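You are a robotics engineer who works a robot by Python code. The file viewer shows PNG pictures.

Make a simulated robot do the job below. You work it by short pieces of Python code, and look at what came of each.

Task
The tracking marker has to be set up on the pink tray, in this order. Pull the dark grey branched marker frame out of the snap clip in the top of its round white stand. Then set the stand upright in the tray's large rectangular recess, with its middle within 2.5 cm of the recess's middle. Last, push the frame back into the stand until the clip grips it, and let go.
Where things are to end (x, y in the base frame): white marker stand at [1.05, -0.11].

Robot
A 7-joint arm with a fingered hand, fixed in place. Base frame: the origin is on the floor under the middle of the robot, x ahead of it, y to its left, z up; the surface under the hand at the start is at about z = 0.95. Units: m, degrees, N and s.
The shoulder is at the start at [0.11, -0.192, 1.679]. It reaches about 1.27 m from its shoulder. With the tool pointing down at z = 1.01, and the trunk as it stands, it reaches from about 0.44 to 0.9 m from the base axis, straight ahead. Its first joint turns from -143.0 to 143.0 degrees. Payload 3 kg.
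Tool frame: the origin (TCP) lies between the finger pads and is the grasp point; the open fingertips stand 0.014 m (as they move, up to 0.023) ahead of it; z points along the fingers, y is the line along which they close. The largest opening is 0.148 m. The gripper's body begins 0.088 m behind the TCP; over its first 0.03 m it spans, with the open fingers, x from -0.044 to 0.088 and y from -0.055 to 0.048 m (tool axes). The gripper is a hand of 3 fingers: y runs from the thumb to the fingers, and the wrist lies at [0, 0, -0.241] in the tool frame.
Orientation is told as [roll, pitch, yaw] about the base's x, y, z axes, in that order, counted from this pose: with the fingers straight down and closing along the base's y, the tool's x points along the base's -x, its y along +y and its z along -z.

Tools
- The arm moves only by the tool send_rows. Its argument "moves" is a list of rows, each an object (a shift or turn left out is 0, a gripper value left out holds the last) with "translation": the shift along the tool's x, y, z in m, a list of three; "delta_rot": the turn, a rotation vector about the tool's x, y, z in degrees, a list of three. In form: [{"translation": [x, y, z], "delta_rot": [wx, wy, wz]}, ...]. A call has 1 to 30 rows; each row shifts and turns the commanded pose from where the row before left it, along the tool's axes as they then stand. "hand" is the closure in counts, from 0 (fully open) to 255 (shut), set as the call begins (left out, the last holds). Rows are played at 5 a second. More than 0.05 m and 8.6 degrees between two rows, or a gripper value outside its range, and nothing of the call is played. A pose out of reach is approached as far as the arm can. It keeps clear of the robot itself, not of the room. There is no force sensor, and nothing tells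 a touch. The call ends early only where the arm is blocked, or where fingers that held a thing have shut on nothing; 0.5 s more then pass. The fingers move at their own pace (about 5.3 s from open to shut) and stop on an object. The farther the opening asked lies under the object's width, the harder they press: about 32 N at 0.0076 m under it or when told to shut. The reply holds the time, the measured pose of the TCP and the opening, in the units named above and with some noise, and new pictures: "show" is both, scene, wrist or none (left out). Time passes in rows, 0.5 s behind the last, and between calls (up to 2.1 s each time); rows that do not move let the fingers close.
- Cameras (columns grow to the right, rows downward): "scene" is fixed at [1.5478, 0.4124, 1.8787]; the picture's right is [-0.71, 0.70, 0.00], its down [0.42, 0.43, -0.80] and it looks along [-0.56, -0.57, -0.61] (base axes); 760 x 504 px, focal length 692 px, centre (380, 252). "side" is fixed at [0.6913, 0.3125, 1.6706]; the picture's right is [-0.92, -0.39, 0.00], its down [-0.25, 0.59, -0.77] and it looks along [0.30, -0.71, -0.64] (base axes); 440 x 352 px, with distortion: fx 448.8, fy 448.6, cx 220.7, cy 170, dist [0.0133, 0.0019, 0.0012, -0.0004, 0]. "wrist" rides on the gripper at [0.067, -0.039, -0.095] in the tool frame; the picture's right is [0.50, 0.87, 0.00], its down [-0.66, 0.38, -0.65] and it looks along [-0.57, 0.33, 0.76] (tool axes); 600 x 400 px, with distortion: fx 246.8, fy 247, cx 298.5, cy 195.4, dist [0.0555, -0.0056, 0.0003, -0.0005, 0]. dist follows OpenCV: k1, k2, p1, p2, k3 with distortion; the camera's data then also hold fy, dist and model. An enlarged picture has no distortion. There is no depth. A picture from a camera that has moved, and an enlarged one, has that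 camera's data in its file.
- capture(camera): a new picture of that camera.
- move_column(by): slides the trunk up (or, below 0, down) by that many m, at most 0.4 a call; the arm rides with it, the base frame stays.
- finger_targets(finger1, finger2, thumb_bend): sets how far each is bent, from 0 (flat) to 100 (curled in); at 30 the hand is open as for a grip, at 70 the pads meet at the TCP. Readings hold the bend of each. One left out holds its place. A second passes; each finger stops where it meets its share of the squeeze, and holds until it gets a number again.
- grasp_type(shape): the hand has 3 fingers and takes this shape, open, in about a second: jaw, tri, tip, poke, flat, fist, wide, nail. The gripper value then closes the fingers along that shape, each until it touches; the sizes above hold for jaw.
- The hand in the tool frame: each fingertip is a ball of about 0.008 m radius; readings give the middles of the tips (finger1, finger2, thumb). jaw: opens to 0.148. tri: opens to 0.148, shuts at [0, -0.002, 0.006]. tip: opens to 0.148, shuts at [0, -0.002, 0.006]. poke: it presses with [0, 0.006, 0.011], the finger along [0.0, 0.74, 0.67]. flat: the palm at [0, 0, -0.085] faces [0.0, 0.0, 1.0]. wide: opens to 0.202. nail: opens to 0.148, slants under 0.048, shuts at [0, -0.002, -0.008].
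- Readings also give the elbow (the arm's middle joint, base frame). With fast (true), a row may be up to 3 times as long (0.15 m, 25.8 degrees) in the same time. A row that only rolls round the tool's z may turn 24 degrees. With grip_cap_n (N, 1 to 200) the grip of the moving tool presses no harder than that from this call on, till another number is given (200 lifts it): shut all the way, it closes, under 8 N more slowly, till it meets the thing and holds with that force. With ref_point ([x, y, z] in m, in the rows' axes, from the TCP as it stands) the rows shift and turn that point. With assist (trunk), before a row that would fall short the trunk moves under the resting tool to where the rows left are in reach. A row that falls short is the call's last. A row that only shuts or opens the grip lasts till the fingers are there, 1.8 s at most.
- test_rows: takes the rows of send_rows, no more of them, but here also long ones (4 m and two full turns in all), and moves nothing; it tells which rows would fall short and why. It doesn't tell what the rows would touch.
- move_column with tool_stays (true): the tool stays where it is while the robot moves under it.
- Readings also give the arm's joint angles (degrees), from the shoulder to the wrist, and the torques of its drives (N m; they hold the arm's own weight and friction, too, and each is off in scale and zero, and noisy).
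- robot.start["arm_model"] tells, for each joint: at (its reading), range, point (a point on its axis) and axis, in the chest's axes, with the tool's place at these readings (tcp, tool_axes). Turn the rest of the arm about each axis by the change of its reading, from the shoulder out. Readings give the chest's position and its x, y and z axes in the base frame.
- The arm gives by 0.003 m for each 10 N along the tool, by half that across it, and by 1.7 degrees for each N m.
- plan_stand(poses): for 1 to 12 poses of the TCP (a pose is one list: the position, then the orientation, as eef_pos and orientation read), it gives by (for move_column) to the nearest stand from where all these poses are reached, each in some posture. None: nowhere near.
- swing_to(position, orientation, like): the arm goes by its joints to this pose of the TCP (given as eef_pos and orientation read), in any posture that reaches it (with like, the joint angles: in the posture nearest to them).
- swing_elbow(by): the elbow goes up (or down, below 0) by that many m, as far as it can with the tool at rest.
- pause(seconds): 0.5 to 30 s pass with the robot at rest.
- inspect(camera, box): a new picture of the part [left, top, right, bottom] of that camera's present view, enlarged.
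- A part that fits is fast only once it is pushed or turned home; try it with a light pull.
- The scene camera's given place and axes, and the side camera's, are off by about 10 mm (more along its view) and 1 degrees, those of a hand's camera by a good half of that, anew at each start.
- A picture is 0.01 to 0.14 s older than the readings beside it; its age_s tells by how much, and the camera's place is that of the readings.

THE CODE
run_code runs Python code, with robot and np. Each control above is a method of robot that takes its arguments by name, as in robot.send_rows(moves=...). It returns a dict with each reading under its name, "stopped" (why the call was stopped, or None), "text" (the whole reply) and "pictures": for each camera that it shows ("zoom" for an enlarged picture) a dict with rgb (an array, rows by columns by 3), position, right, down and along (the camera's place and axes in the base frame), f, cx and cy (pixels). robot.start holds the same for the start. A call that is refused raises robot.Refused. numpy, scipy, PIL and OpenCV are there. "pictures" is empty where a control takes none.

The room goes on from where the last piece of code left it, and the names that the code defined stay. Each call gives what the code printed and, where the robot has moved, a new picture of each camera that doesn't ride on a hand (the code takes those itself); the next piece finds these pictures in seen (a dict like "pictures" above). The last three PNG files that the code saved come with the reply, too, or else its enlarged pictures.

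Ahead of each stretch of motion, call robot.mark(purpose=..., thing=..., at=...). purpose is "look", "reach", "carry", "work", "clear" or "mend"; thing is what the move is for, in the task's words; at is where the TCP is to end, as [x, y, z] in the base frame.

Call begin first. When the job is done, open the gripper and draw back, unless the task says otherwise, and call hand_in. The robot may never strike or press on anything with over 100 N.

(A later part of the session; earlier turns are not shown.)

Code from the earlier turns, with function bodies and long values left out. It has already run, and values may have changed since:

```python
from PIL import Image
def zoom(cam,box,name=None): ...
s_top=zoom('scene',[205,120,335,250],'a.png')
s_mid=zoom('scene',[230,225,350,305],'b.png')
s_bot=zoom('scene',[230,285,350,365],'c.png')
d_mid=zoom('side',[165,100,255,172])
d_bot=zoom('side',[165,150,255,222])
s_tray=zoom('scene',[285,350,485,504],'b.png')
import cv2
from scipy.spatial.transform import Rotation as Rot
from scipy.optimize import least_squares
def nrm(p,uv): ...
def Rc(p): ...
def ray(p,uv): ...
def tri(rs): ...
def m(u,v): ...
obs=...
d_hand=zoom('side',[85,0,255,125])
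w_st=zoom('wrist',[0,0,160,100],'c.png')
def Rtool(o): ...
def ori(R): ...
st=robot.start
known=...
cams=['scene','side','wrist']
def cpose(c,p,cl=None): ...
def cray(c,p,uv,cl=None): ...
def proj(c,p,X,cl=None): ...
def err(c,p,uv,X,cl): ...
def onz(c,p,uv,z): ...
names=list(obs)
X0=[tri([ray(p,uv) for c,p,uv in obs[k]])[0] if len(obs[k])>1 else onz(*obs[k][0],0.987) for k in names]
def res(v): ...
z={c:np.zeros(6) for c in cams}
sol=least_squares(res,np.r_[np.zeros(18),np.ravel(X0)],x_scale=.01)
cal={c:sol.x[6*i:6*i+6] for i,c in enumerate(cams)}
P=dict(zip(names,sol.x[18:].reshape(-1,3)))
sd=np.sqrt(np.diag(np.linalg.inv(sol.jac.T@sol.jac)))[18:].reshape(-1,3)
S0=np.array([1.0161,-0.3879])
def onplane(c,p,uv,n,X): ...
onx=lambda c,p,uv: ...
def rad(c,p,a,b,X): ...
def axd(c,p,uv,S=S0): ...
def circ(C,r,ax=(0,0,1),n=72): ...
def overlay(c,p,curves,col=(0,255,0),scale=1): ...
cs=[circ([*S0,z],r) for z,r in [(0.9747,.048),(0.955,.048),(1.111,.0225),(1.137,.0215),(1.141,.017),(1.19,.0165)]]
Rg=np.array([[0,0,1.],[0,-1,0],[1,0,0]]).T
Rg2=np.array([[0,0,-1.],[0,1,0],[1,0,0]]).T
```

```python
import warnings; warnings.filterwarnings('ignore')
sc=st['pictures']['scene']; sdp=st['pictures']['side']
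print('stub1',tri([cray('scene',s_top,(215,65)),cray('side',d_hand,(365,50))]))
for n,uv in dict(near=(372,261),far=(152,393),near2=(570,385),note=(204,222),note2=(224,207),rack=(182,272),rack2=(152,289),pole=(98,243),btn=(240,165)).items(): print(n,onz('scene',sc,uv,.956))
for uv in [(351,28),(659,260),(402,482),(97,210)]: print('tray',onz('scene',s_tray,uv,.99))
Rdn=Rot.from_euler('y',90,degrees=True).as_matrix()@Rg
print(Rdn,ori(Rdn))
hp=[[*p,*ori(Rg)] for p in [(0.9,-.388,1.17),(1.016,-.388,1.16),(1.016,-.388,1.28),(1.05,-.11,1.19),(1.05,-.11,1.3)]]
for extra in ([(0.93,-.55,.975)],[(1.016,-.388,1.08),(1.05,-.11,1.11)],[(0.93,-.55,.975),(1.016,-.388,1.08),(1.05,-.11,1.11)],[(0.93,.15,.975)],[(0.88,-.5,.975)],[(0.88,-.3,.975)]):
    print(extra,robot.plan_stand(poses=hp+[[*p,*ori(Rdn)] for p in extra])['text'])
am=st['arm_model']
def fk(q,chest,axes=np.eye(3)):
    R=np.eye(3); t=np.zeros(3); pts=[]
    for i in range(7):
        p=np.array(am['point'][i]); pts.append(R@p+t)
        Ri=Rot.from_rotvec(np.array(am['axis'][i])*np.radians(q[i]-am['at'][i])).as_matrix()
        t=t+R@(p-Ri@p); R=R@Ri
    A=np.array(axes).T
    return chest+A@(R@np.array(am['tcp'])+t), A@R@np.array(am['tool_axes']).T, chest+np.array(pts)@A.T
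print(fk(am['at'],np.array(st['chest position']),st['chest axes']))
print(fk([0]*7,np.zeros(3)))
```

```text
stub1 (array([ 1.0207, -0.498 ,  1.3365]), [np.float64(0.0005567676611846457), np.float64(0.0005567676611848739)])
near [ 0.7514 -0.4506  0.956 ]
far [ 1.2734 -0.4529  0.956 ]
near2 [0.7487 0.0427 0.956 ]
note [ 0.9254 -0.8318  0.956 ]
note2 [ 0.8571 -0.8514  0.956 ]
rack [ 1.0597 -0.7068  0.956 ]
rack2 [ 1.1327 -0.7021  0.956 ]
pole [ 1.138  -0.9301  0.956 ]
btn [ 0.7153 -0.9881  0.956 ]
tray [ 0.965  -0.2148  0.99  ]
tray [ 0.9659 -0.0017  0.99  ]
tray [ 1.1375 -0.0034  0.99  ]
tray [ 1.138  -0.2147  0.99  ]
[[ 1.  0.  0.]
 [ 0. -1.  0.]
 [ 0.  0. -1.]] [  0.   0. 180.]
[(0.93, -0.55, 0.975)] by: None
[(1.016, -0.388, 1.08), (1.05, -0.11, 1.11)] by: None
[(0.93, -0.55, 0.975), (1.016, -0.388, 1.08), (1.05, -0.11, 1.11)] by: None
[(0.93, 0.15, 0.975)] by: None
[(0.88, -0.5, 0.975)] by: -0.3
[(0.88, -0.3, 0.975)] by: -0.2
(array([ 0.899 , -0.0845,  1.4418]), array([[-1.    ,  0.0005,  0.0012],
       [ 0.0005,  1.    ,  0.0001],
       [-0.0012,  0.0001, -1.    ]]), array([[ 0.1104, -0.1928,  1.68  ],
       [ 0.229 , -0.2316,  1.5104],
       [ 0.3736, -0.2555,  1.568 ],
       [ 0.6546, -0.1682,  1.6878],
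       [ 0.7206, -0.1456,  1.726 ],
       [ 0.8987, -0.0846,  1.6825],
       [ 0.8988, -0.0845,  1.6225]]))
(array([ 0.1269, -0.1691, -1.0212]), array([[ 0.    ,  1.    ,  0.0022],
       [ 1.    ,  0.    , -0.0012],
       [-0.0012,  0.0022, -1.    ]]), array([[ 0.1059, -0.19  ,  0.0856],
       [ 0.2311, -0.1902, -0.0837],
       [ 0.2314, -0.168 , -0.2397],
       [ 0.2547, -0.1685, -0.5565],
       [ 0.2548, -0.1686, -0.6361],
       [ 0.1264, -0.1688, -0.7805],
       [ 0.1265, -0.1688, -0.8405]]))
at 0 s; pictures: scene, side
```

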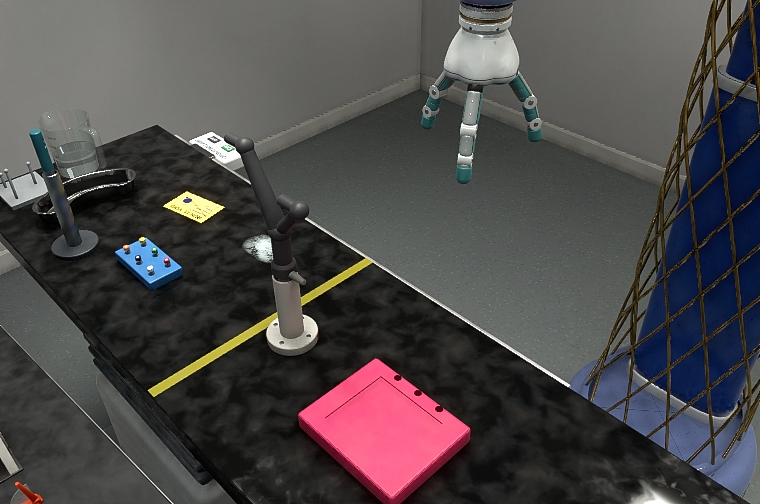

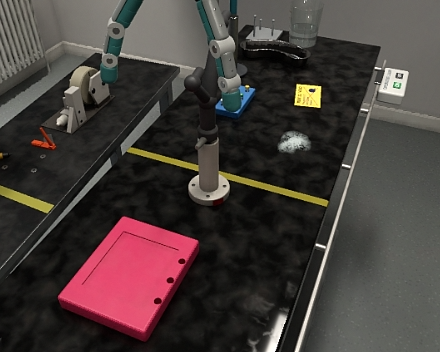

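```python
lim=np.array(am['range'])
def ik(p,R,chest,q0):
    q0=np.clip(q0,lim[:,0]+.01,lim[:,1]-.01); wq=np.linalg.norm(am['axis'],axis=1)
    def f(q):
        a,b,_=fk(q,chest); return np.r_[(a-p)*1000,Rot.from_matrix(b@R.T).as_rotvec()*300,(q-q0)*wq*.01]
    s=least_squares(f,q0,bounds=(lim[:,0],lim[:,1])); return s.x,np.linalg.norm(s.fun[:6])
Rz=lambda a:Rot.from_euler('z',a,degrees=True).as_matrix()
Ry=lambda a:Rot.from_euler('y',a,degrees=True).as_matrix()
Rx=lambda a:Rot.from_euler('x',a,degrees=True).as_matrix()
def RR(yaw,down,roll=0): return Rz(yaw)@Ry(down)@Rg@Rz(roll)
for dz in (-.2,-.3):
  for sg in (1,-1):
    ch=np.array(st['chest position'])+[0,0,dz]; q=np.array(am['at'])
    way=[(np.array(st['eef_pos'])+[0,0,dz],(0,90,sg*180)),([.89,-.388,1.162],(0,0,0)),([1.016,-.388,1.162],(0,0,0)),([1.016,-.388,1.26],(0,0,0)),([.85,-.5,1.05],(-35,90,0)),([.85,-.5,.98],(-35,90,0)),([.85,-.5,1.06],(-35,90,0)),([.9,-.388,1.08],(0,0,0)),([1.016,-.388,1.06],(0,0,0)),([1.05,-.11,1.09],(0,0,0)),([1.05,-.11,1.3],(0,0,0))]
    print(dz,sg)
    for (p0,a0),(p1,a1) in zip(way[:-1],way[1:]):
        em=0
        for t in np.linspace(0,1,8)[1:]:
            p=np.array(p0)*(1-t)+np.array(p1)*t; a=np.array(a0)*(1-t)+np.array(a1)*t
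            q,e=ik(p,RR(*a),ch,q); em=max(em,e)
        print(p1,a1,q.round(0),round(em,1),fk(q,ch)[2][3:6].round(2).tolist())
```

```text
-0.2 1
[0.89, -0.388, 1.162] (0, 0, 0) [  34.   12.  -18.   20. -164.   12. -133.] 121.0 [[0.54, -0.23, 0.99], [0.61, -0.26, 1.02], [0.65, -0.39, 1.16]]
[1.016, -0.388, 1.162] (0, 0, 0) [  30.   15.  -15.   13. -155.    5. -135.] 0.0 [[0.59, -0.26, 1.03], [0.67, -0.27, 1.05], [0.78, -0.39, 1.16]]
[1.016, -0.388, 1.26] (0, 0, 0) [  28.   18.  -12.   14. -164.    8. -119.] 0.0 [[0.63, -0.29, 1.07], [0.7, -0.3, 1.1], [0.78, -0.39, 1.26]]
[0.85, -0.5, 1.05] (-35, 90, 0) [  -3.   24.   19.    1. -164.   26.  -93.] 27.7 [[0.63, -0.35, 1.2], [0.69, -0.39, 1.19], [0.82, -0.5, 1.28]]
[0.85, -0.5, 0.98] (-35, 90, 0) [  -2.   23.   18.   -1. -164.   22.  -94.] 25.8 [[0.63, -0.34, 1.18], [0.69, -0.39, 1.15], [0.83, -0.5, 1.22]]
[0.85, -0.5, 1.06] (-35, 90, 0) [  -2.   24.   20.    1. -164.   26.  -93.] 29.6 [[0.63, -0.35, 1.21], [0.69, -0.4, 1.19], [0.82, -0.5, 1.29]]
[0.9, -0.388, 1.08] (0, 0, 0) [  -4.    9.   14.   17. -123.    4. -122.] 0.0 [[0.46, -0.3, 0.94], [0.54, -0.31, 0.95], [0.66, -0.39, 1.08]]
[1.016, -0.388, 1.06] (0, 0, 0) [   2.   15.    5.   12. -109.    3. -154.] 0.0 [[0.58, -0.24, 0.99], [0.65, -0.25, 0.99], [0.78, -0.39, 1.06]]
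[1.05, -0.11, 1.09] (0, 0, 0) [ -32.   15.   14.    8. -122.   -4. -128.] 0.0 [[0.56, -0.06, 1.03], [0.64, -0.05, 1.01], [0.81, -0.11, 1.09]]
[1.05, -0.11, 1.3] (0, 0, 0) [ -44.   22.   25.    5. -128.    1. -123.] 0.0 [[0.59, -0.03, 1.18], [0.67, -0.03, 1.18], [0.81, -0.11, 1.3]]
-0.2 -1
[0.89, -0.388, 1.162] (0, 0, 0) [ 47.  34. -26. -16.   4.  18.  98.] 94.2 [[0.62, -0.35, 1.42], [0.67, -0.36, 1.35], [0.65, -0.39, 1.16]]
[1.016, -0.388, 1.162] (0, 0, 0) [ 39.  33. -18. -10.  -4.  11.  98.] 0.0 [[0.66, -0.36, 1.39], [0.72, -0.36, 1.35], [0.78, -0.39, 1.16]]
[1.016, -0.388, 1.26] (0, 0, 0) [ 39.  37. -19. -11.  -3.   9. 105.] 0.0 [[0.64, -0.33, 1.47], [0.71, -0.34, 1.43], [0.78, -0.39, 1.26]]
[0.85, -0.5, 1.05] (-35, 90, 0) [ 26.  34.  -1.  -4.   0. -29. 102.] 65.2 [[0.65, -0.41, 1.43], [0.72, -0.45, 1.43], [0.85, -0.5, 1.29]]
[0.85, -0.5, 0.98] (-35, 90, 0) [ 26.  32.  -1.  -3.   0. -28. 102.] 0.0 [[0.66, -0.42, 1.38], [0.73, -0.45, 1.37], [0.85, -0.5, 1.22]]
[0.85, -0.5, 1.06] (-35, 90, 0) [ 26.  34.  -1.  -4.   0. -29. 101.] 0.0 [[0.65, -0.41, 1.44], [0.72, -0.44, 1.43], [0.85, -0.5, 1.3]]
[0.9, -0.388, 1.08] (0, 0, 0) [ 39.  30. -17. -15.  -5.  20.  93.] 0.0 [[0.66, -0.38, 1.34], [0.7, -0.38, 1.27], [0.66, -0.39, 1.08]]
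[1.016, -0.388, 1.06] (0, 0, 0) [ 32.  28. -13.  -8. -11.  12.  97.] 0.0 [[0.68, -0.36, 1.3], [0.74, -0.37, 1.25], [0.78, -0.39, 1.06]]
[1.05, -0.11, 1.09] (0, 0, 0) [ 10.  29. -10.  -8.  16.  12.  76.] 0.0 [[0.7, -0.17, 1.32], [0.77, -0.15, 1.27], [0.81, -0.11, 1.09]]
[1.05, -0.11, 1.3] (0, 0, 0) [-31.  37.  19.  -8. -21.   5.  97.] 0.0 [[0.62, -0.09, 1.48], [0.7, -0.09, 1.46], [0.81, -0.11, 1.3]]
-0.3 1
[0.89, -0.388, 1.162] (0, 0, 0) [  61.   37.  -36.   -6.  -72.    2. -172.] 170.1 [[0.56, -0.35, 1.32], [0.64, -0.34, 1.3], [0.78, -0.47, 1.26]]
[1.016, -0.388, 1.162] (0, 0, 0) [  24.   19.   -9.   14. -161.    9. -118.] 157.3 [[0.63, -0.29, 0.97], [0.7, -0.3, 1.0], [0.78, -0.39, 1.16]]
[1.016, -0.388, 1.26] (0, 0, 0) [  23.   22.   -7.   14. -164.   11. -109.] 0.0 [[0.66, -0.31, 1.04], [0.73, -0.33, 1.08], [0.78, -0.39, 1.26]]
[0.85, -0.5, 1.05] (-35, 90, 0) [  -0.   25.   19.    3. -164.   30.  -91.] 50.4 [[0.63, -0.37, 1.14], [0.7, -0.41, 1.14], [0.8, -0.51, 1.28]]
[0.85, -0.5, 0.98] (-35, 90, 0) [  -2.   24.   20.    2. -164.   27.  -93.] 47.9 [[0.63, -0.35, 1.11], [0.69, -0.4, 1.1], [0.81, -0.5, 1.21]]
[0.85, -0.5, 1.06] (-35, 90, 0) [   0.   26.   19.    4. -164.   30.  -91.] 53.0 [[0.64, -0.37, 1.14], [0.7, -0.41, 1.15], [0.8, -0.51, 1.28]]
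[0.9, -0.388, 1.08] (0, 0, 0) [  -5.   11.   19.   18. -130.    7. -106.] 23.6 [[0.5, -0.33, 0.89], [0.57, -0.34, 0.91], [0.66, -0.39, 1.08]]
[1.016, -0.388, 1.06] (0, 0, 0) [  -1.   16.    9.   13. -123.    5. -133.] 0.0 [[0.59, -0.26, 0.93], [0.67, -0.28, 0.94], [0.78, -0.39, 1.06]]
[1.05, -0.11, 1.09] (0, 0, 0) [ -35.   17.   20.    7. -143.   -1. -102.] 0.0 [[0.58, -0.09, 0.98], [0.66, -0.09, 0.97], [0.81, -0.11, 1.09]]
[1.05, -0.11, 1.3] (0, 0, 0) [ -37.   24.   23.    7. -151.    5. -106.] 0.0 [[0.63, -0.06, 1.13], [0.7, -0.06, 1.14], [0.81, -0.11, 1.3]]
-0.3 -1
[0.89, -0.388, 1.162] (0, 0, 0) [ 83.  20. -36.   1.  89.  -6. -27.] 90.7 [[0.47, -0.51, 1.11], [0.55, -0.53, 1.1], [0.72, -0.44, 1.14]]
[1.016, -0.388, 1.162] (0, 0, 0) [ 71.  23. -32.   2.  92.  -3. -21.] 66.0 [[0.54, -0.48, 1.13], [0.61, -0.49, 1.12], [0.78, -0.39, 1.16]]
[1.016, -0.388, 1.26] (0, 0, 0) [ 71.  30. -32.  -0. 107.  -2. -18.] 0.0 [[0.54, -0.49, 1.23], [0.62, -0.49, 1.23], [0.78, -0.39, 1.26]]
[0.85, -0.5, 1.05] (-35, 90, 0) [ 52.  25. -22.   4. 164.  30. -65.] 41.1 [[0.61, -0.44, 1.14], [0.69, -0.46, 1.14], [0.82, -0.47, 1.28]]
[0.85, -0.5, 0.98] (-35, 90, 0) [ 54.  24. -22.   2. 164.  27. -64.] 38.3 [[0.6, -0.45, 1.11], [0.68, -0.46, 1.1], [0.83, -0.48, 1.21]]
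[0.85, -0.5, 1.06] (-35, 90, 0) [ 52.  25. -22.   4. 164.  31. -65.] 44.1 [[0.61, -0.44, 1.14], [0.69, -0.45, 1.15], [0.82, -0.46, 1.29]]
[0.9, -0.388, 1.08] (0, 0, 0) [  53.    8.  -36.   14.  164.    8. -136.] 43.4 [[0.52, -0.2, 0.99], [0.59, -0.23, 1.0], [0.67, -0.36, 1.11]]
[1.016, -0.388, 1.06] (0, 0, 0) [  68.   13.  -34.   -0.  158.   -6. -116.] 40.2 [[0.52, -0.37, 1.02], [0.6, -0.36, 0.99], [0.78, -0.39, 1.06]]
[1.05, -0.11, 1.09] (0, 0, 0) [ 19.  16. -15.  11. 139.   3. -69.] 0.0 [[0.6, -0.17, 0.94], [0.68, -0.16, 0.95], [0.81, -0.11, 1.09]]
[1.05, -0.11, 1.3] (0, 0, 0) [ 22.  23. -20.  10. 145.   9. -71.] 0.0 [[0.67, -0.18, 1.1], [0.74, -0.17, 1.13], [0.81, -0.11, 1.3]]
at 0 s; pictures: none, as the robot has not moved
```

```python
for dz in (0,-.08,-.12,-.16):
    ch=np.array(st['chest position'])+[0,0,dz]; q=np.array(am['at'])
    way=[(np.array(st['eef_pos'])+[0,0,dz],(0,90,-180)),([.95,-.402,1.155],(0,0,0)),([1.01,-.402,1.155],(0,0,0)),([1.01,-.402,1.25],(0,0,0)),([.83,-.5,1.05],(-40,90,0)),([.83,-.5,.98],(-40,90,0)),([.83,-.5,1.06],(-40,90,0)),([.95,-.4,1.07],(0,0,0)),([1.016,-.4,1.06],(0,0,0)),([1.05,-.12,1.09],(0,0,0)),([1.045,-.125,1.28],(0,0,0))]
    print(dz)
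    for (p0,a0),(p1,a1) in zip(way[:-1],way[1:]):
        em=0
        for t in np.linspace(0,1,8)[1:]:
            a=np.array(a0)*(1-t)+np.array(a1)*t
            p=(np.array(p0)-.241*RR(*a0)[:,2])*(1-t)+(np.array(p1)-.241*RR(*a1)[:,2])*t+.241*RR(*a)[:,2]
            q,e=ik(p,RR(*a),ch,q); em=max(em,e)
            if abs(t-4/7)<.01: pm=p
        print(p1,a1,q.round(0),round(em,1),round(e,1),pm.round(3))
```

```text
0
[0.95, -0.402, 1.155] (0, 0, 0) [ 61.  20. -28.  -3. -19.   9.  83.] 37.2 0.0 [ 0.98  -0.266  1.23 ]
[1.01, -0.402, 1.155] (0, 0, 0) [ 50.  21. -22.  -0. -23.   7.  93.] 0.0 0.0 [ 0.984 -0.402  1.155]
[1.01, -0.402, 1.25] (0, 0, 0) [ 59.  24. -29.  -1. -10.   5.  84.] 0.0 0.0 [ 1.01  -0.402  1.209]
[0.83, -0.5, 1.05] (-40, 90, 0) [ 22.  27.   2.  -1.   1. -25. 104.] 0.0 0.0 [ 0.942 -0.516  1.085]
[0.83, -0.5, 0.98] (-40, 90, 0) [ 24.  24.   0.   3.   0. -27. 105.] 0.0 0.0 [ 0.83 -0.5   1.01]
[0.83, -0.5, 1.06] (-40, 90, 0) [ 22.  28.   2.  -2.   1. -25. 104.] 0.0 0.0 [ 0.83  -0.5    1.026]
[0.95, -0.4, 1.07] (0, 0, 0) [ 38.  20. -13.  -3. -23.  13.  94.] 0.0 0.0 [ 0.941 -0.498  1.019]
[1.016, -0.4, 1.06] (0, 0, 0) [ 21.  17.  -6.   5. -40.   7. 121.] 3.5 3.5 [ 0.988 -0.4    1.064]
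[1.05, -0.12, 1.09] (0, 0, 0) [ 17.  15. -12.  10.  11.   1.  63.] 0.0 0.0 [ 1.035 -0.24   1.077]
[1.045, -0.125, 1.28] (0, 0, 0) [ 45.  18. -28.   5.  41.   3.  20.] 0.0 0.0 [ 1.047 -0.123  1.199]
-0.08
[0.95, -0.402, 1.155] (0, 0, 0) [ 60.  26. -29.  -6.  -5.  10.  83.] 0.0 0.0 [ 0.98  -0.266  1.196]
[1.01, -0.402, 1.155] (0, 0, 0) [ 52.  25. -24.  -4.  -9.   8.  88.] 0.0 0.0 [ 0.984 -0.402  1.155]
[1.01, -0.402, 1.25] (0, 0, 0) [ 55.  30. -28.  -5.   1.   7.  88.] 0.0 0.0 [ 1.01  -0.402  1.209]
[0.83, -0.5, 1.05] (-40, 90, 0) [ 24.  31.   1.  -4.  -0. -25. 105.] 0.0 0.0 [ 0.942 -0.516  1.085]
[0.83, -0.5, 0.98] (-40, 90, 0) [ 25.  28.   0.  -2.   0. -25. 105.] 0.0 0.0 [ 0.83 -0.5   1.01]
[0.83, -0.5, 1.06] (-40, 90, 0) [ 24.  31.   1.  -4.  -0. -25. 105.] 0.0 0.0 [ 0.83  -0.5    1.026]
[0.95, -0.4, 1.07] (0, 0, 0) [ 35.  24. -12.  -8. -15.  16.  93.] 0.0 0.0 [ 0.941 -0.498  1.019]
[1.016, -0.4, 1.06] (0, 0, 0) [ 30.  23. -10.  -3. -21.  11. 101.] 0.0 0.0 [ 0.988 -0.4    1.064]
[1.05, -0.12, 1.09] (0, 0, 0) [ 9. 24. -8. -4. 11. 11. 76.] 0.0 0.0 [ 1.035 -0.24   1.077]
[1.045, -0.125, 1.28] (0, 0, 0) [ 13.  32. -11. -10.  18.  12.  78.] 0.0 0.0 [ 1.047 -0.123  1.199]
-0.12
[0.95, -0.402, 1.155] (0, 0, 0) [ 65.  27. -33.  -6.   0.   9.  81.] 0.0 0.0 [ 0.98  -0.266  1.179]
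[1.01, -0.402, 1.155] (0, 0, 0) [ 56.  26. -27.  -3.  -4.   7.  85.] 0.0 0.0 [ 0.984 -0.402  1.155]
[1.01, -0.402, 1.25] (0, 0, 0) [ 59.  31. -31.  -4.   6.   5.  87.] 0.0 0.0 [ 1.01  -0.402  1.209]
[0.83, -0.5, 1.05] (-40, 90, 0) [ 25.  32.   0.  -5.  -0. -26. 105.] 0.0 0.0 [ 0.942 -0.516  1.085]
[0.83, -0.5, 0.98] (-40, 90, 0) [ 25.  29.  -0.  -3.  -0. -25. 105.] 0.0 0.0 [ 0.83 -0.5   1.01]
[0.83, -0.5, 1.06] (-40, 90, 0) [ 25.  32.   0.  -5.  -0. -26. 105.] 0.0 0.0 [ 0.83  -0.5    1.026]
[0.95, -0.4, 1.07] (0, 0, 0) [ 34.  26. -12. -10. -13.  17.  94.] 0.0 0.0 [ 0.941 -0.498  1.019]
[1.016, -0.4, 1.06] (0, 0, 0) [ 30.  25. -10.  -5. -18.  12.  99.] 0.0 0.0 [ 0.988 -0.4    1.064]
[1.05, -0.12, 1.09] (0, 0, 0) [ 9. 26. -8. -6. 12. 12. 77.] 0.0 0.0 [ 1.035 -0.24   1.077]
[1.045, -0.125, 1.28] (0, 0, 0) [ 11.  34. -10. -11.  17.  11.  80.] 0.0 0.0 [ 1.047 -0.123  1.199]
-0.16
[0.95, -0.402, 1.155] (0, 0, 0) [ 69.  29. -36.  -5.   6.   7.  80.] 0.0 0.0 [ 0.98  -0.266  1.161]
[1.01, -0.402, 1.155] (0, 0, 0) [ 60.  28. -30.  -3.   1.   5.  83.] 0.0 0.0 [ 0.984 -0.402  1.155]
[1.01, -0.402, 1.25] (0, 0, 0) [ 63.  33. -33.  -3.  12.   3.  86.] 0.0 0.0 [ 1.01  -0.402  1.209]
[0.83, -0.5, 1.05] (-40, 90, 0) [ 26.  33.  -1.  -5.   0. -26. 106.] 0.0 0.0 [ 0.942 -0.516  1.085]
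[0.83, -0.5, 0.98] (-40, 90, 0) [ 27.  31.  -1.  -4.   0. -25. 106.] 0.0 0.0 [ 0.83 -0.5   1.01]
[0.83, -0.5, 1.06] (-40, 90, 0) [ 26.  34.  -1.  -5.   1. -27. 106.] 0.0 0.0 [ 0.83  -0.5    1.026]
[0.95, -0.4, 1.07] (0, 0, 0) [ 35.  28. -13. -11. -11.  17.  94.] 0.0 0.0 [ 0.941 -0.498  1.019]
[1.016, -0.4, 1.06] (0, 0, 0) [ 31.  27. -11.  -7. -15.  12.  99.] 0.0 0.0 [ 0.988 -0.4    1.064]
[1.05, -0.12, 1.09] (0, 0, 0) [ 9. 28. -8. -7. 13. 12. 77.] 0.0 0.0 [ 1.035 -0.24   1.077]
[1.045, -0.125, 1.28] (0, 0, 0) [ 10.  35. -10. -12.  17.  10.  81.] 0.0 0.0 [ 1.047 -0.123  1.199]
at 0 s; pictures: none, as the robot has not moved
```

```python
from scipy.interpolate import BSpline
def spline(ctrl,k=3):
    c=np.array(ctrl,float); k=min(k,len(c)-1); kn=np.r_[[0]*k,np.linspace(0,1,len(c)-k+1),[1]*k]; return BSpline(kn,c,k)
def sample(fn,v=.03,w=8.3,ease=2):
    ts=np.linspace(0,1,400); Ps=[fn(t) for t in ts]
    ds=[max(np.linalg.norm(b[0]-a[0])/v,np.degrees(Rot.from_matrix(a[1].T@b[1]).magnitude())/w,1e-9) for a,b in zip(Ps[:-1],Ps[1:])]
    s=np.r_[0,np.cumsum(ds)]; n=1
    while True:
        i=np.arange(n); wt=np.minimum(1,np.minimum(i+1,n-i)/(ease+1))
        if wt.sum()>=s[-1]-1e-6: break
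        n+=1
    return [fn(t) for t in np.interp(np.cumsum(wt)/wt.sum()*s[-1],s,ts)]
def torows(poses,start=None):
    p,R=start or cmd; rows=[]
    for p1,R1 in poses:
        rows.append(dict(translation=(R.T@(p1-p)).tolist(),delta_rot=Rot.from_matrix(R.T@R1).as_rotvec(degrees=True).tolist())); p,R=p1,R1
    return rows
def curve(ctrl,k=3):
    sp=spline(ctrl,k)
    def fn(t):
        c=sp(t); return c[:3],RR(*c[3:])
    return fn
def meas(r): return np.array(r['eef_pos']),Rtool(r['orientation'])
def show(r):
    p,R=meas(r); print('t',r['clock'],'stopped',r['stopped'],'pos',p,'dpos',p-cmd[0],'drot',Rot.from_matrix(R@cmd[1].T).as_rotvec(degrees=True).round(2))
    print(' gap',r['finger_gap'],'bend',r['bend'],'tips',r['fingertips']); print(' q',r['joint angles'],'tau',r['joint torques'],'chest',r['chest position'])
log=[]
def go(poses,**kw):
    global cmd,last
    r=robot.send_rows(moves=torows(poses),**kw); cmd=poses[-1]; last=r; log.append(r); show(r)
    if r['stopped']: print(r['text'])
    return r
robot.mark(purpose='reach',thing='dark grey branched marker frame',at=[1.01,-.402,1.155])
r=robot.move_column(by=-.1); print(r['text'])
cmd=meas(r)
ps=sample(curve([[*cmd[0],0,90,-180],[.90,-.19,1.25,0,60,-120],[.89,-.33,1.17,0,28,-60],[.91,-.402,1.155,0,6,-15],[.96,-.402,1.155,0,0,0]]))
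print(len(ps)); print(robot.test_rows(moves=torows(ps))['text'])
for p,R in ps[::2]: print(p, np.max([(p+R@np.array(t))[0] for t in st['fingertips']]).round(3))
```

```text
clock: 1.8
eef_pos: [0.9019, -0.0852, 1.3392]
orientation: [0.2, 0.0, 0.0]
finger_gap: 0.1479
shape: jaw
bend: [30.0, 30.0, 30.0]
fingertips: [[0.0708, 0.0409, 0.0057], [-0.071, 0.0417, 0.0066], [-0.0003, -0.0828, 0.0064]]
joint angles: [18.1, 37.0, -16.2, 3.0, 12.9, -39.8, -71.0]
joint torques: [-2.6, 19.04, 4.49, 3.68, -0.08, -0.13, 0.17]
elbow: [0.6553, -0.1714, 1.5869]
trunk travel left (down, up): [-0.697, 0.193]
chest position: [0.0045, -0.0019, 1.4953]
chest axes: [[1.0, 0.0, -0.0024], [0.0, 1.0, 0.0012], [0.0024, -0.0012, 1.0]]
27
would fall short: row 7, 8, 9, 10, 11, 12 (row 7: joint 3, 6 at its end (1 is at the shoulder); short by 0.018 m and 8.0 degrees; another posture of the arm reaches the last pose; with assist the robot looks for a place from which the rows are in reach)
fingertips at the last pose, as now bent (base frame): [[0.965, -0.442, 1.228], [0.965, -0.442, 1.086], [0.965, -0.319, 1.156]]
[ 0.9018 -0.0894  1.3356] 0.975
[ 0.9014 -0.1107  1.3179] 0.981
[ 0.9007 -0.1369  1.2969] 0.982
[ 0.8999 -0.1639  1.2762] 0.977
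[ 0.8989 -0.1918  1.2562] 0.966
[ 0.898  -0.2206  1.2369] 0.952
[ 0.8972 -0.2501  1.2187] 0.935
[ 0.8968 -0.2801  1.2021] 0.934
[ 0.8974 -0.3098  1.1877] 0.937
[ 0.8995 -0.3379  1.1757] 0.936
[ 0.9049 -0.3635  1.1663] 0.934
[ 0.9163 -0.385   1.1594] 0.936
[ 0.9397 -0.3995  1.1556] 0.949
[ 0.96  -0.402  1.155] 0.967
at 2 s; pictures: scene, side
```

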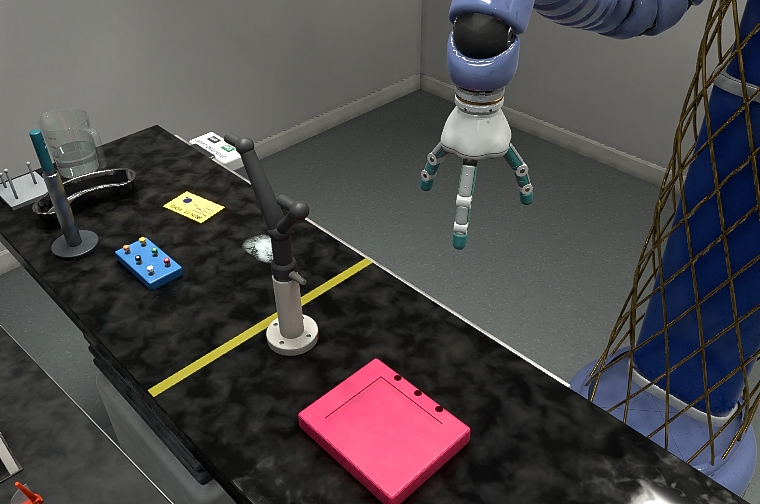

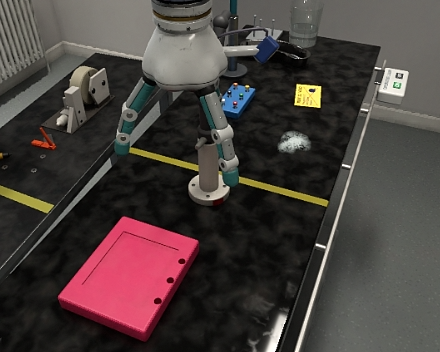

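```python
r1=r
s_h1=zoom('scene',[400,80,560,260],'a.png'); d_h1=zoom('side',[100,40,285,195]); Image.fromarray(d_h1['rgb']).resize((880,702),Image.LANCZOS).save('b.png')
w_t1=robot.capture(camera='wrist')['pictures']['wrist']; Image.fromarray(w_t1['rgb']).save('c.png')
def simq(ps,r):
    q=np.array(r['joint angles']); ch=np.array(r['chest position']); out=[]
    for p,R in ps:
        q,e=ik(p,R,ch,q); out.append(np.r_[q,e])
    return np.round(out,0)
cands={
'a':[[*cmd[0],0,90,-180],[.955,-.16,1.25,0,60,-120],[.95,-.27,1.18,0,32,-60],[.90,-.402,1.155,0,8,-15],[.96,-.402,1.155,0,0,0]],
'b':[[*cmd[0],0,90,-180],[.95,-.17,1.22,0,64,-120],[.93,-.29,1.15,0,34,-60],[.91,-.402,1.15,0,8,-15],[.96,-.402,1.155,0,0,0]],
'c':[[*cmd[0],0,90,-180],[.96,-.18,1.24,-8,60,-125],[.96,-.31,1.17,-10,30,-65],[.93,-.402,1.155,-3,6,-15],[.96,-.402,1.155,0,0,0]],
}
fr=np.array([[1.016,-.3264,1.272],[1.016,-.333,1.123],[1.016,-.388,1.2],[1.016,-.388,1.12],[1.016,-.388,1.05],[1.016,-.357,1.236],[1.016,-.42,1.265]])
for k,c in cands.items():
    ps=sample(curve(c)); print(k,len(ps)); print(robot.test_rows(moves=torows(ps))['text'])
    print(simq(ps,r1)[::3])
    print('min dist',min(np.linalg.norm(p+R@np.array(t)-fr,axis=1).min() for p,R in ps[:-3] for t in st['fingertips']))
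```

```text
a 27
every row is in reach
fingertips at the last pose, as now bent (base frame): [[0.964, -0.442, 1.227], [0.964, -0.442, 1.085], [0.964, -0.319, 1.156]]
[[ 19.  37. -17.   3.  13. -39. -69.   1.]
 [ 32.  37. -25.   3.  13. -35. -46.   0.]
 [ 43.  37. -32.   3.  11. -30. -22.   0.]
 [ 50.  37. -36.   2.   7. -25.   1.   4.]
 [ 50.  37. -36.  -2.   4. -17.  22.  20.]
 [ 44.  37. -36. -10. -29.  -4.  79.  14.]
 [ 47.  35. -29. -12.  16.   4.  42.   0.]
 [ 58.  32. -32. -10.  13.   8.  57.   0.]
 [ 62.  28. -31.  -7.   2.  10.  75.   0.]]
min dist 0.058962166401537716
b 27
every row is in reach
fingertips at the last pose, as now bent (base frame): [[0.964, -0.442, 1.228], [0.964, -0.442, 1.086], [0.964, -0.319, 1.156]]
[[ 19.  37. -17.   3.  13. -39. -69.   0.]
 [ 31.  37. -24.   2.  13. -35. -47.   0.]
 [ 41.  37. -31.   2.  11. -29. -23.   0.]
 [ 50.  37. -36.   1.   7. -24.   1.   0.]
 [ 51.  37. -36.  -4.   5. -15.  22.  10.]
 [ 47.  37. -36.  -9. -14.  -5.  63.   6.]
 [ 45.  34. -27. -12.  12.   5.  43.   0.]
 [ 55.  32. -30. -11.   9.   8.  59.   0.]
 [ 59.  28. -30.  -8.   1.  10.  77.   0.]]
min dist 0.06340376901232109
c 27
every row is in reach
fingertips at the last pose, as now bent (base frame): [[0.964, -0.442, 1.228], [0.964, -0.443, 1.086], [0.964, -0.32, 1.156]]
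[[ 19.  37. -17.   3.  13. -39. -69.   1.]
 [ 32.  37. -25.   3.  13. -35. -46.   0.]
 [ 42.  37. -31.   2.   9. -30. -22.   0.]
 [ 49.  37. -36.   1.   3. -24.   4.   0.]
 [ 48.  37. -36.  -3.  -6. -16.  32.  12.]
 [ 44.  37. -36.  -9. -35.  -7.  84.  21.]
 [ 39.  34. -22. -13.  20.   6.  30.   0.]
 [ 50.  31. -26. -11.  14.   9.  52.   0.]
 [ 57.  28. -28.  -8.   2.  11.  76.   0.]]
min dist 0.043163096107663446
at 2 s; pictures: scene, side, a.png, b.png, c.png
```

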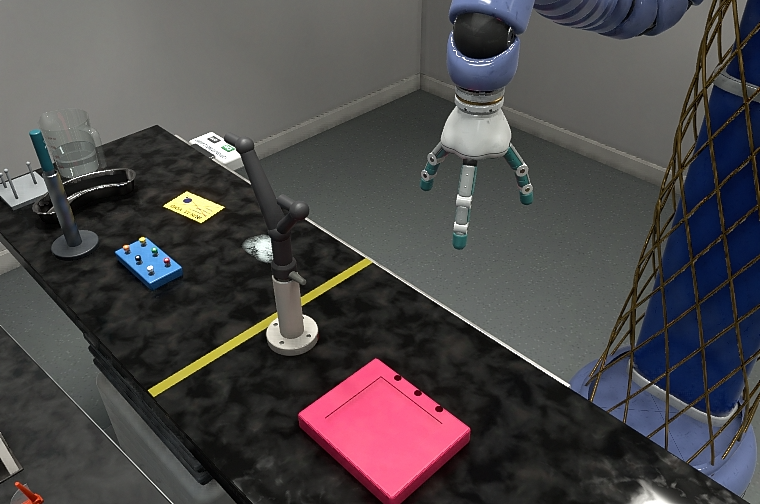

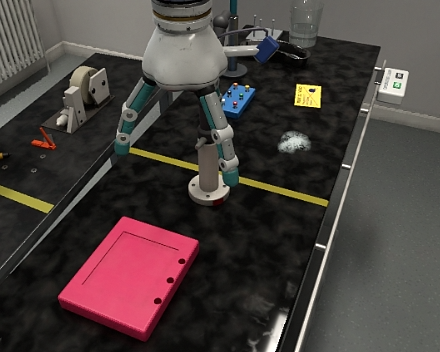

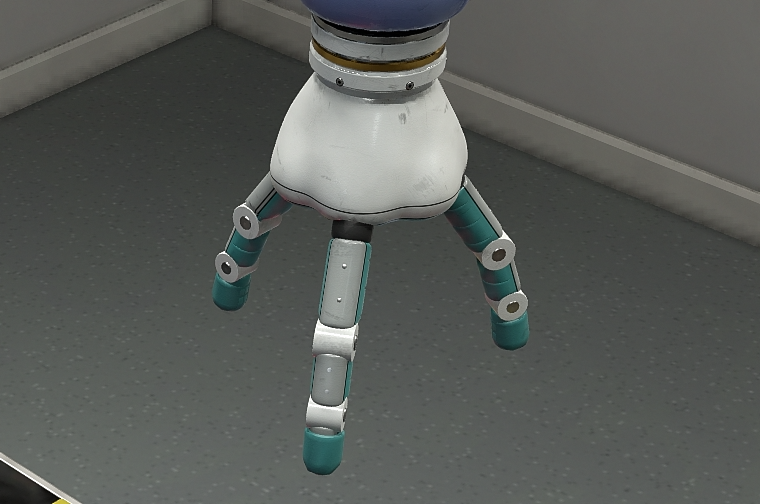

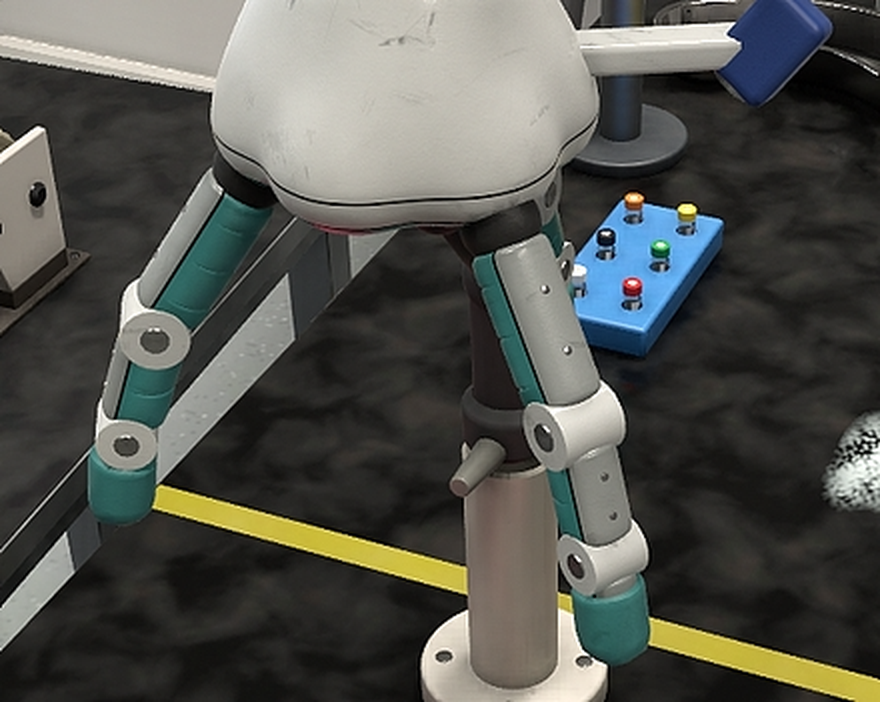

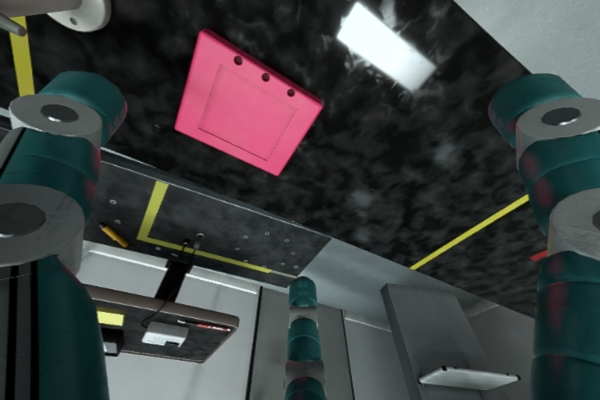

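```python
w_tray1=zoom('wrist',[160,20,340,185]); w_st1=zoom('wrist',[0,0,150,100])
ps=sample(curve(cands['b']))
r2=go(ps,hand=70,show='wrist')
Image.fromarray(r2['pictures']['wrist']['rgb']).resize((1200,800),Image.LANCZOS).save('c.png')
s_h2=zoom('scene',[230,170,410,310],'a.png'); d_h2=zoom('side',[170,50,320,170]); Image.fromarray(d_h2['rgb']).resize((880,702),Image.LANCZOS).save('b.png')
```

```text
t 9.0 stopped None pos [ 0.9587 -0.4016  1.1565] dpos [-0.0013  0.0004  0.0015] drot [-0.4   0.03  0.  ]
 gap 0.1066 bend [41.0, 41.0, 42.0] tips [[0.053, 0.0302, 0.0058], [-0.0529, 0.0294, 0.0061], [-0.0001, -0.0608, 0.0059]]
 q [54.7, 5.9, -29.7, 19.4, 22.1, -14.9, 15.2] tau [-2.09, 12.47, -8.85, 1.38, 1.32, 0.22, 0.19] chest [0.0023, -0.003, 1.4941]
at 9 s; pictures: scene, side, c.png, a.png, b.png
```

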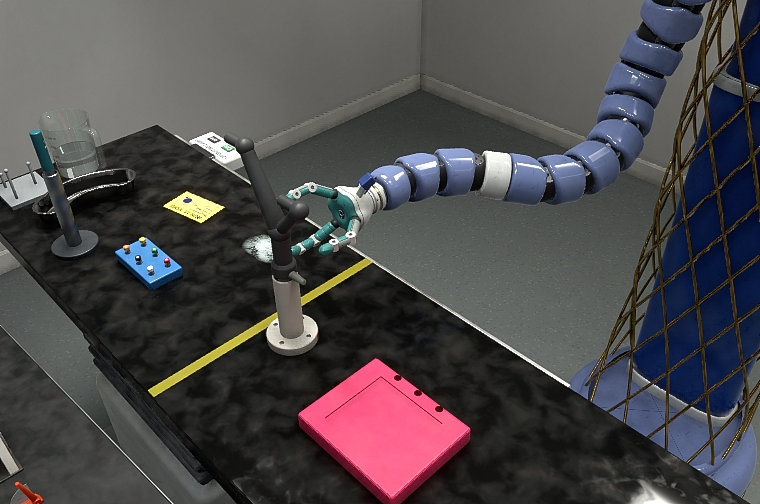

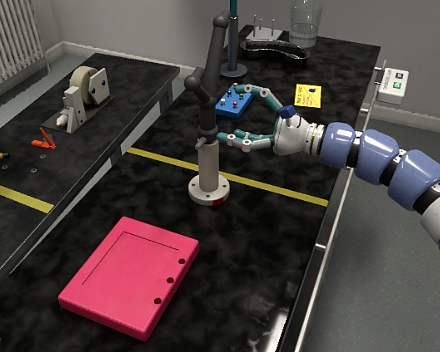

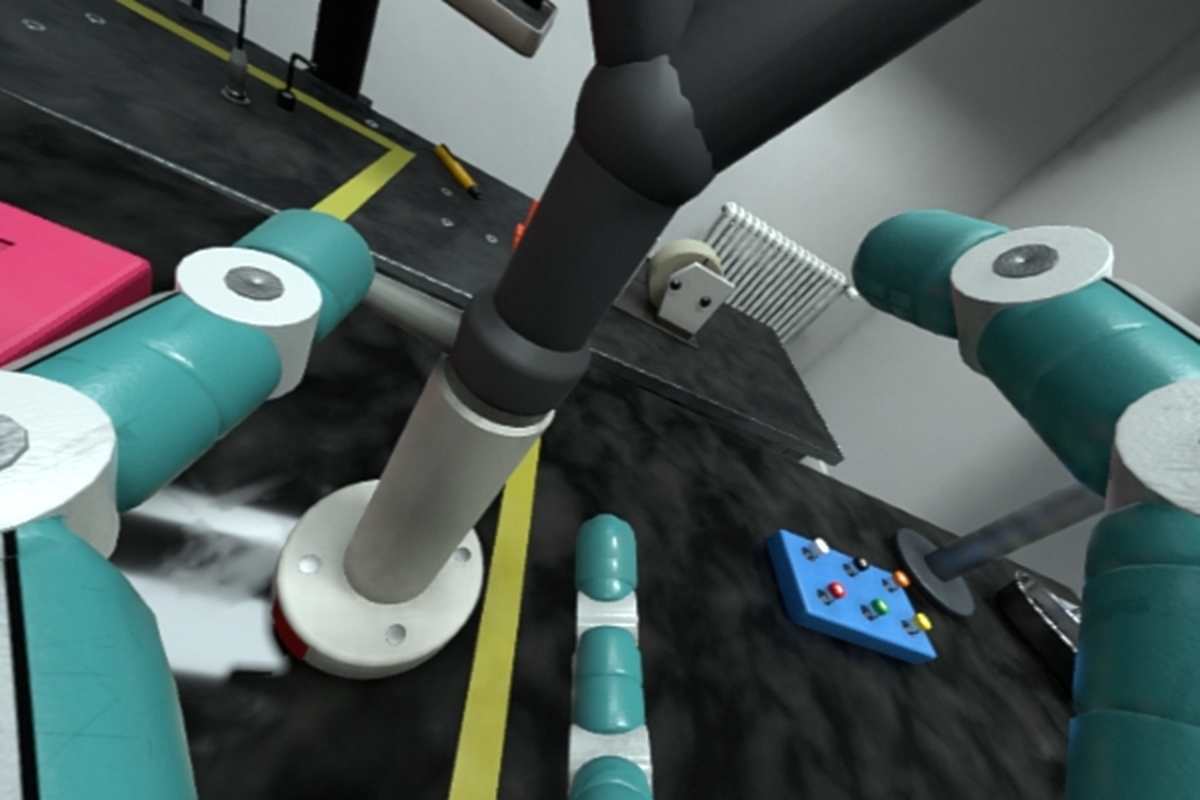

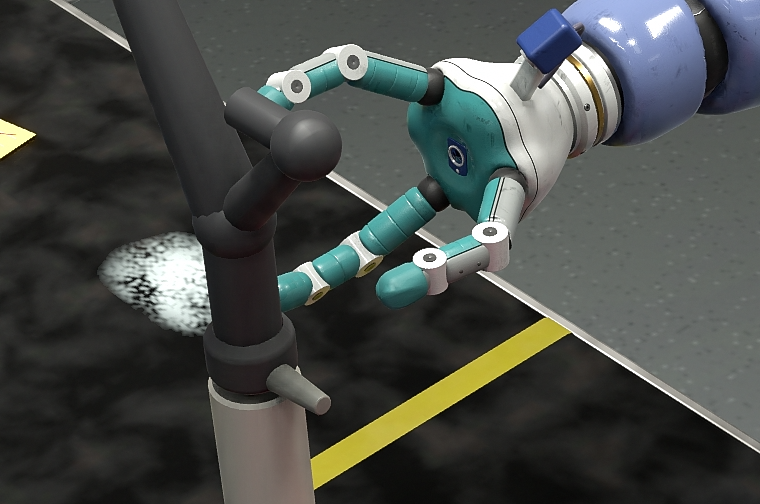

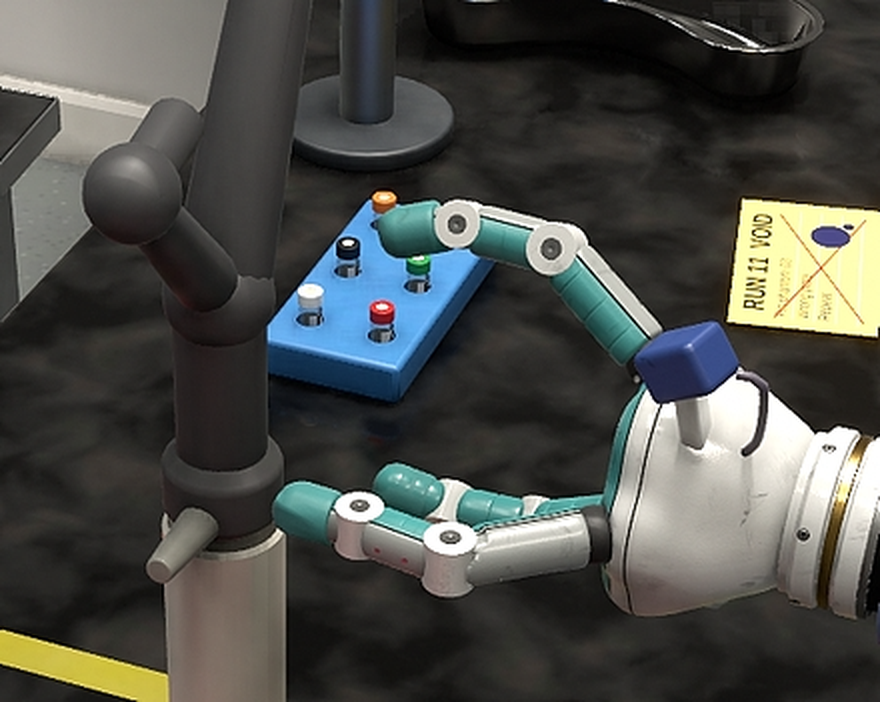

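```python
w2=r2['pictures']['wrist']
w_b2=zoom('wrist',[110,230,275,345]); w_c2=zoom('wrist',[165,115,345,235])
Image.fromarray(np.vstack([np.hstack([w_b2['rgb'],w_c2['rgb']]),np.hstack([w_tray1['rgb'],w_st1['rgb']])])).save('a.png'); print(w_b2['rgb'].shape)
cs=[circ([*S0,z],r) for z,r in [(0.9747,.0475),(0.956,.0475),(1.108,.0222),(1.137,.0215),(1.141,.017),(1.191,.0165)]]
Image.fromarray(overlay('wrist',w2,cs,scale=2)).save('b.png')
d_f2=zoom('side',[170,0,270,80]); Image.fromarray(d_f2['rgb']).resize((880,702),Image.LANCZOS).save('c.png')
```

```text
(396, 600, 3)
at 9 s; pictures: a.png, b.png, c.png
```

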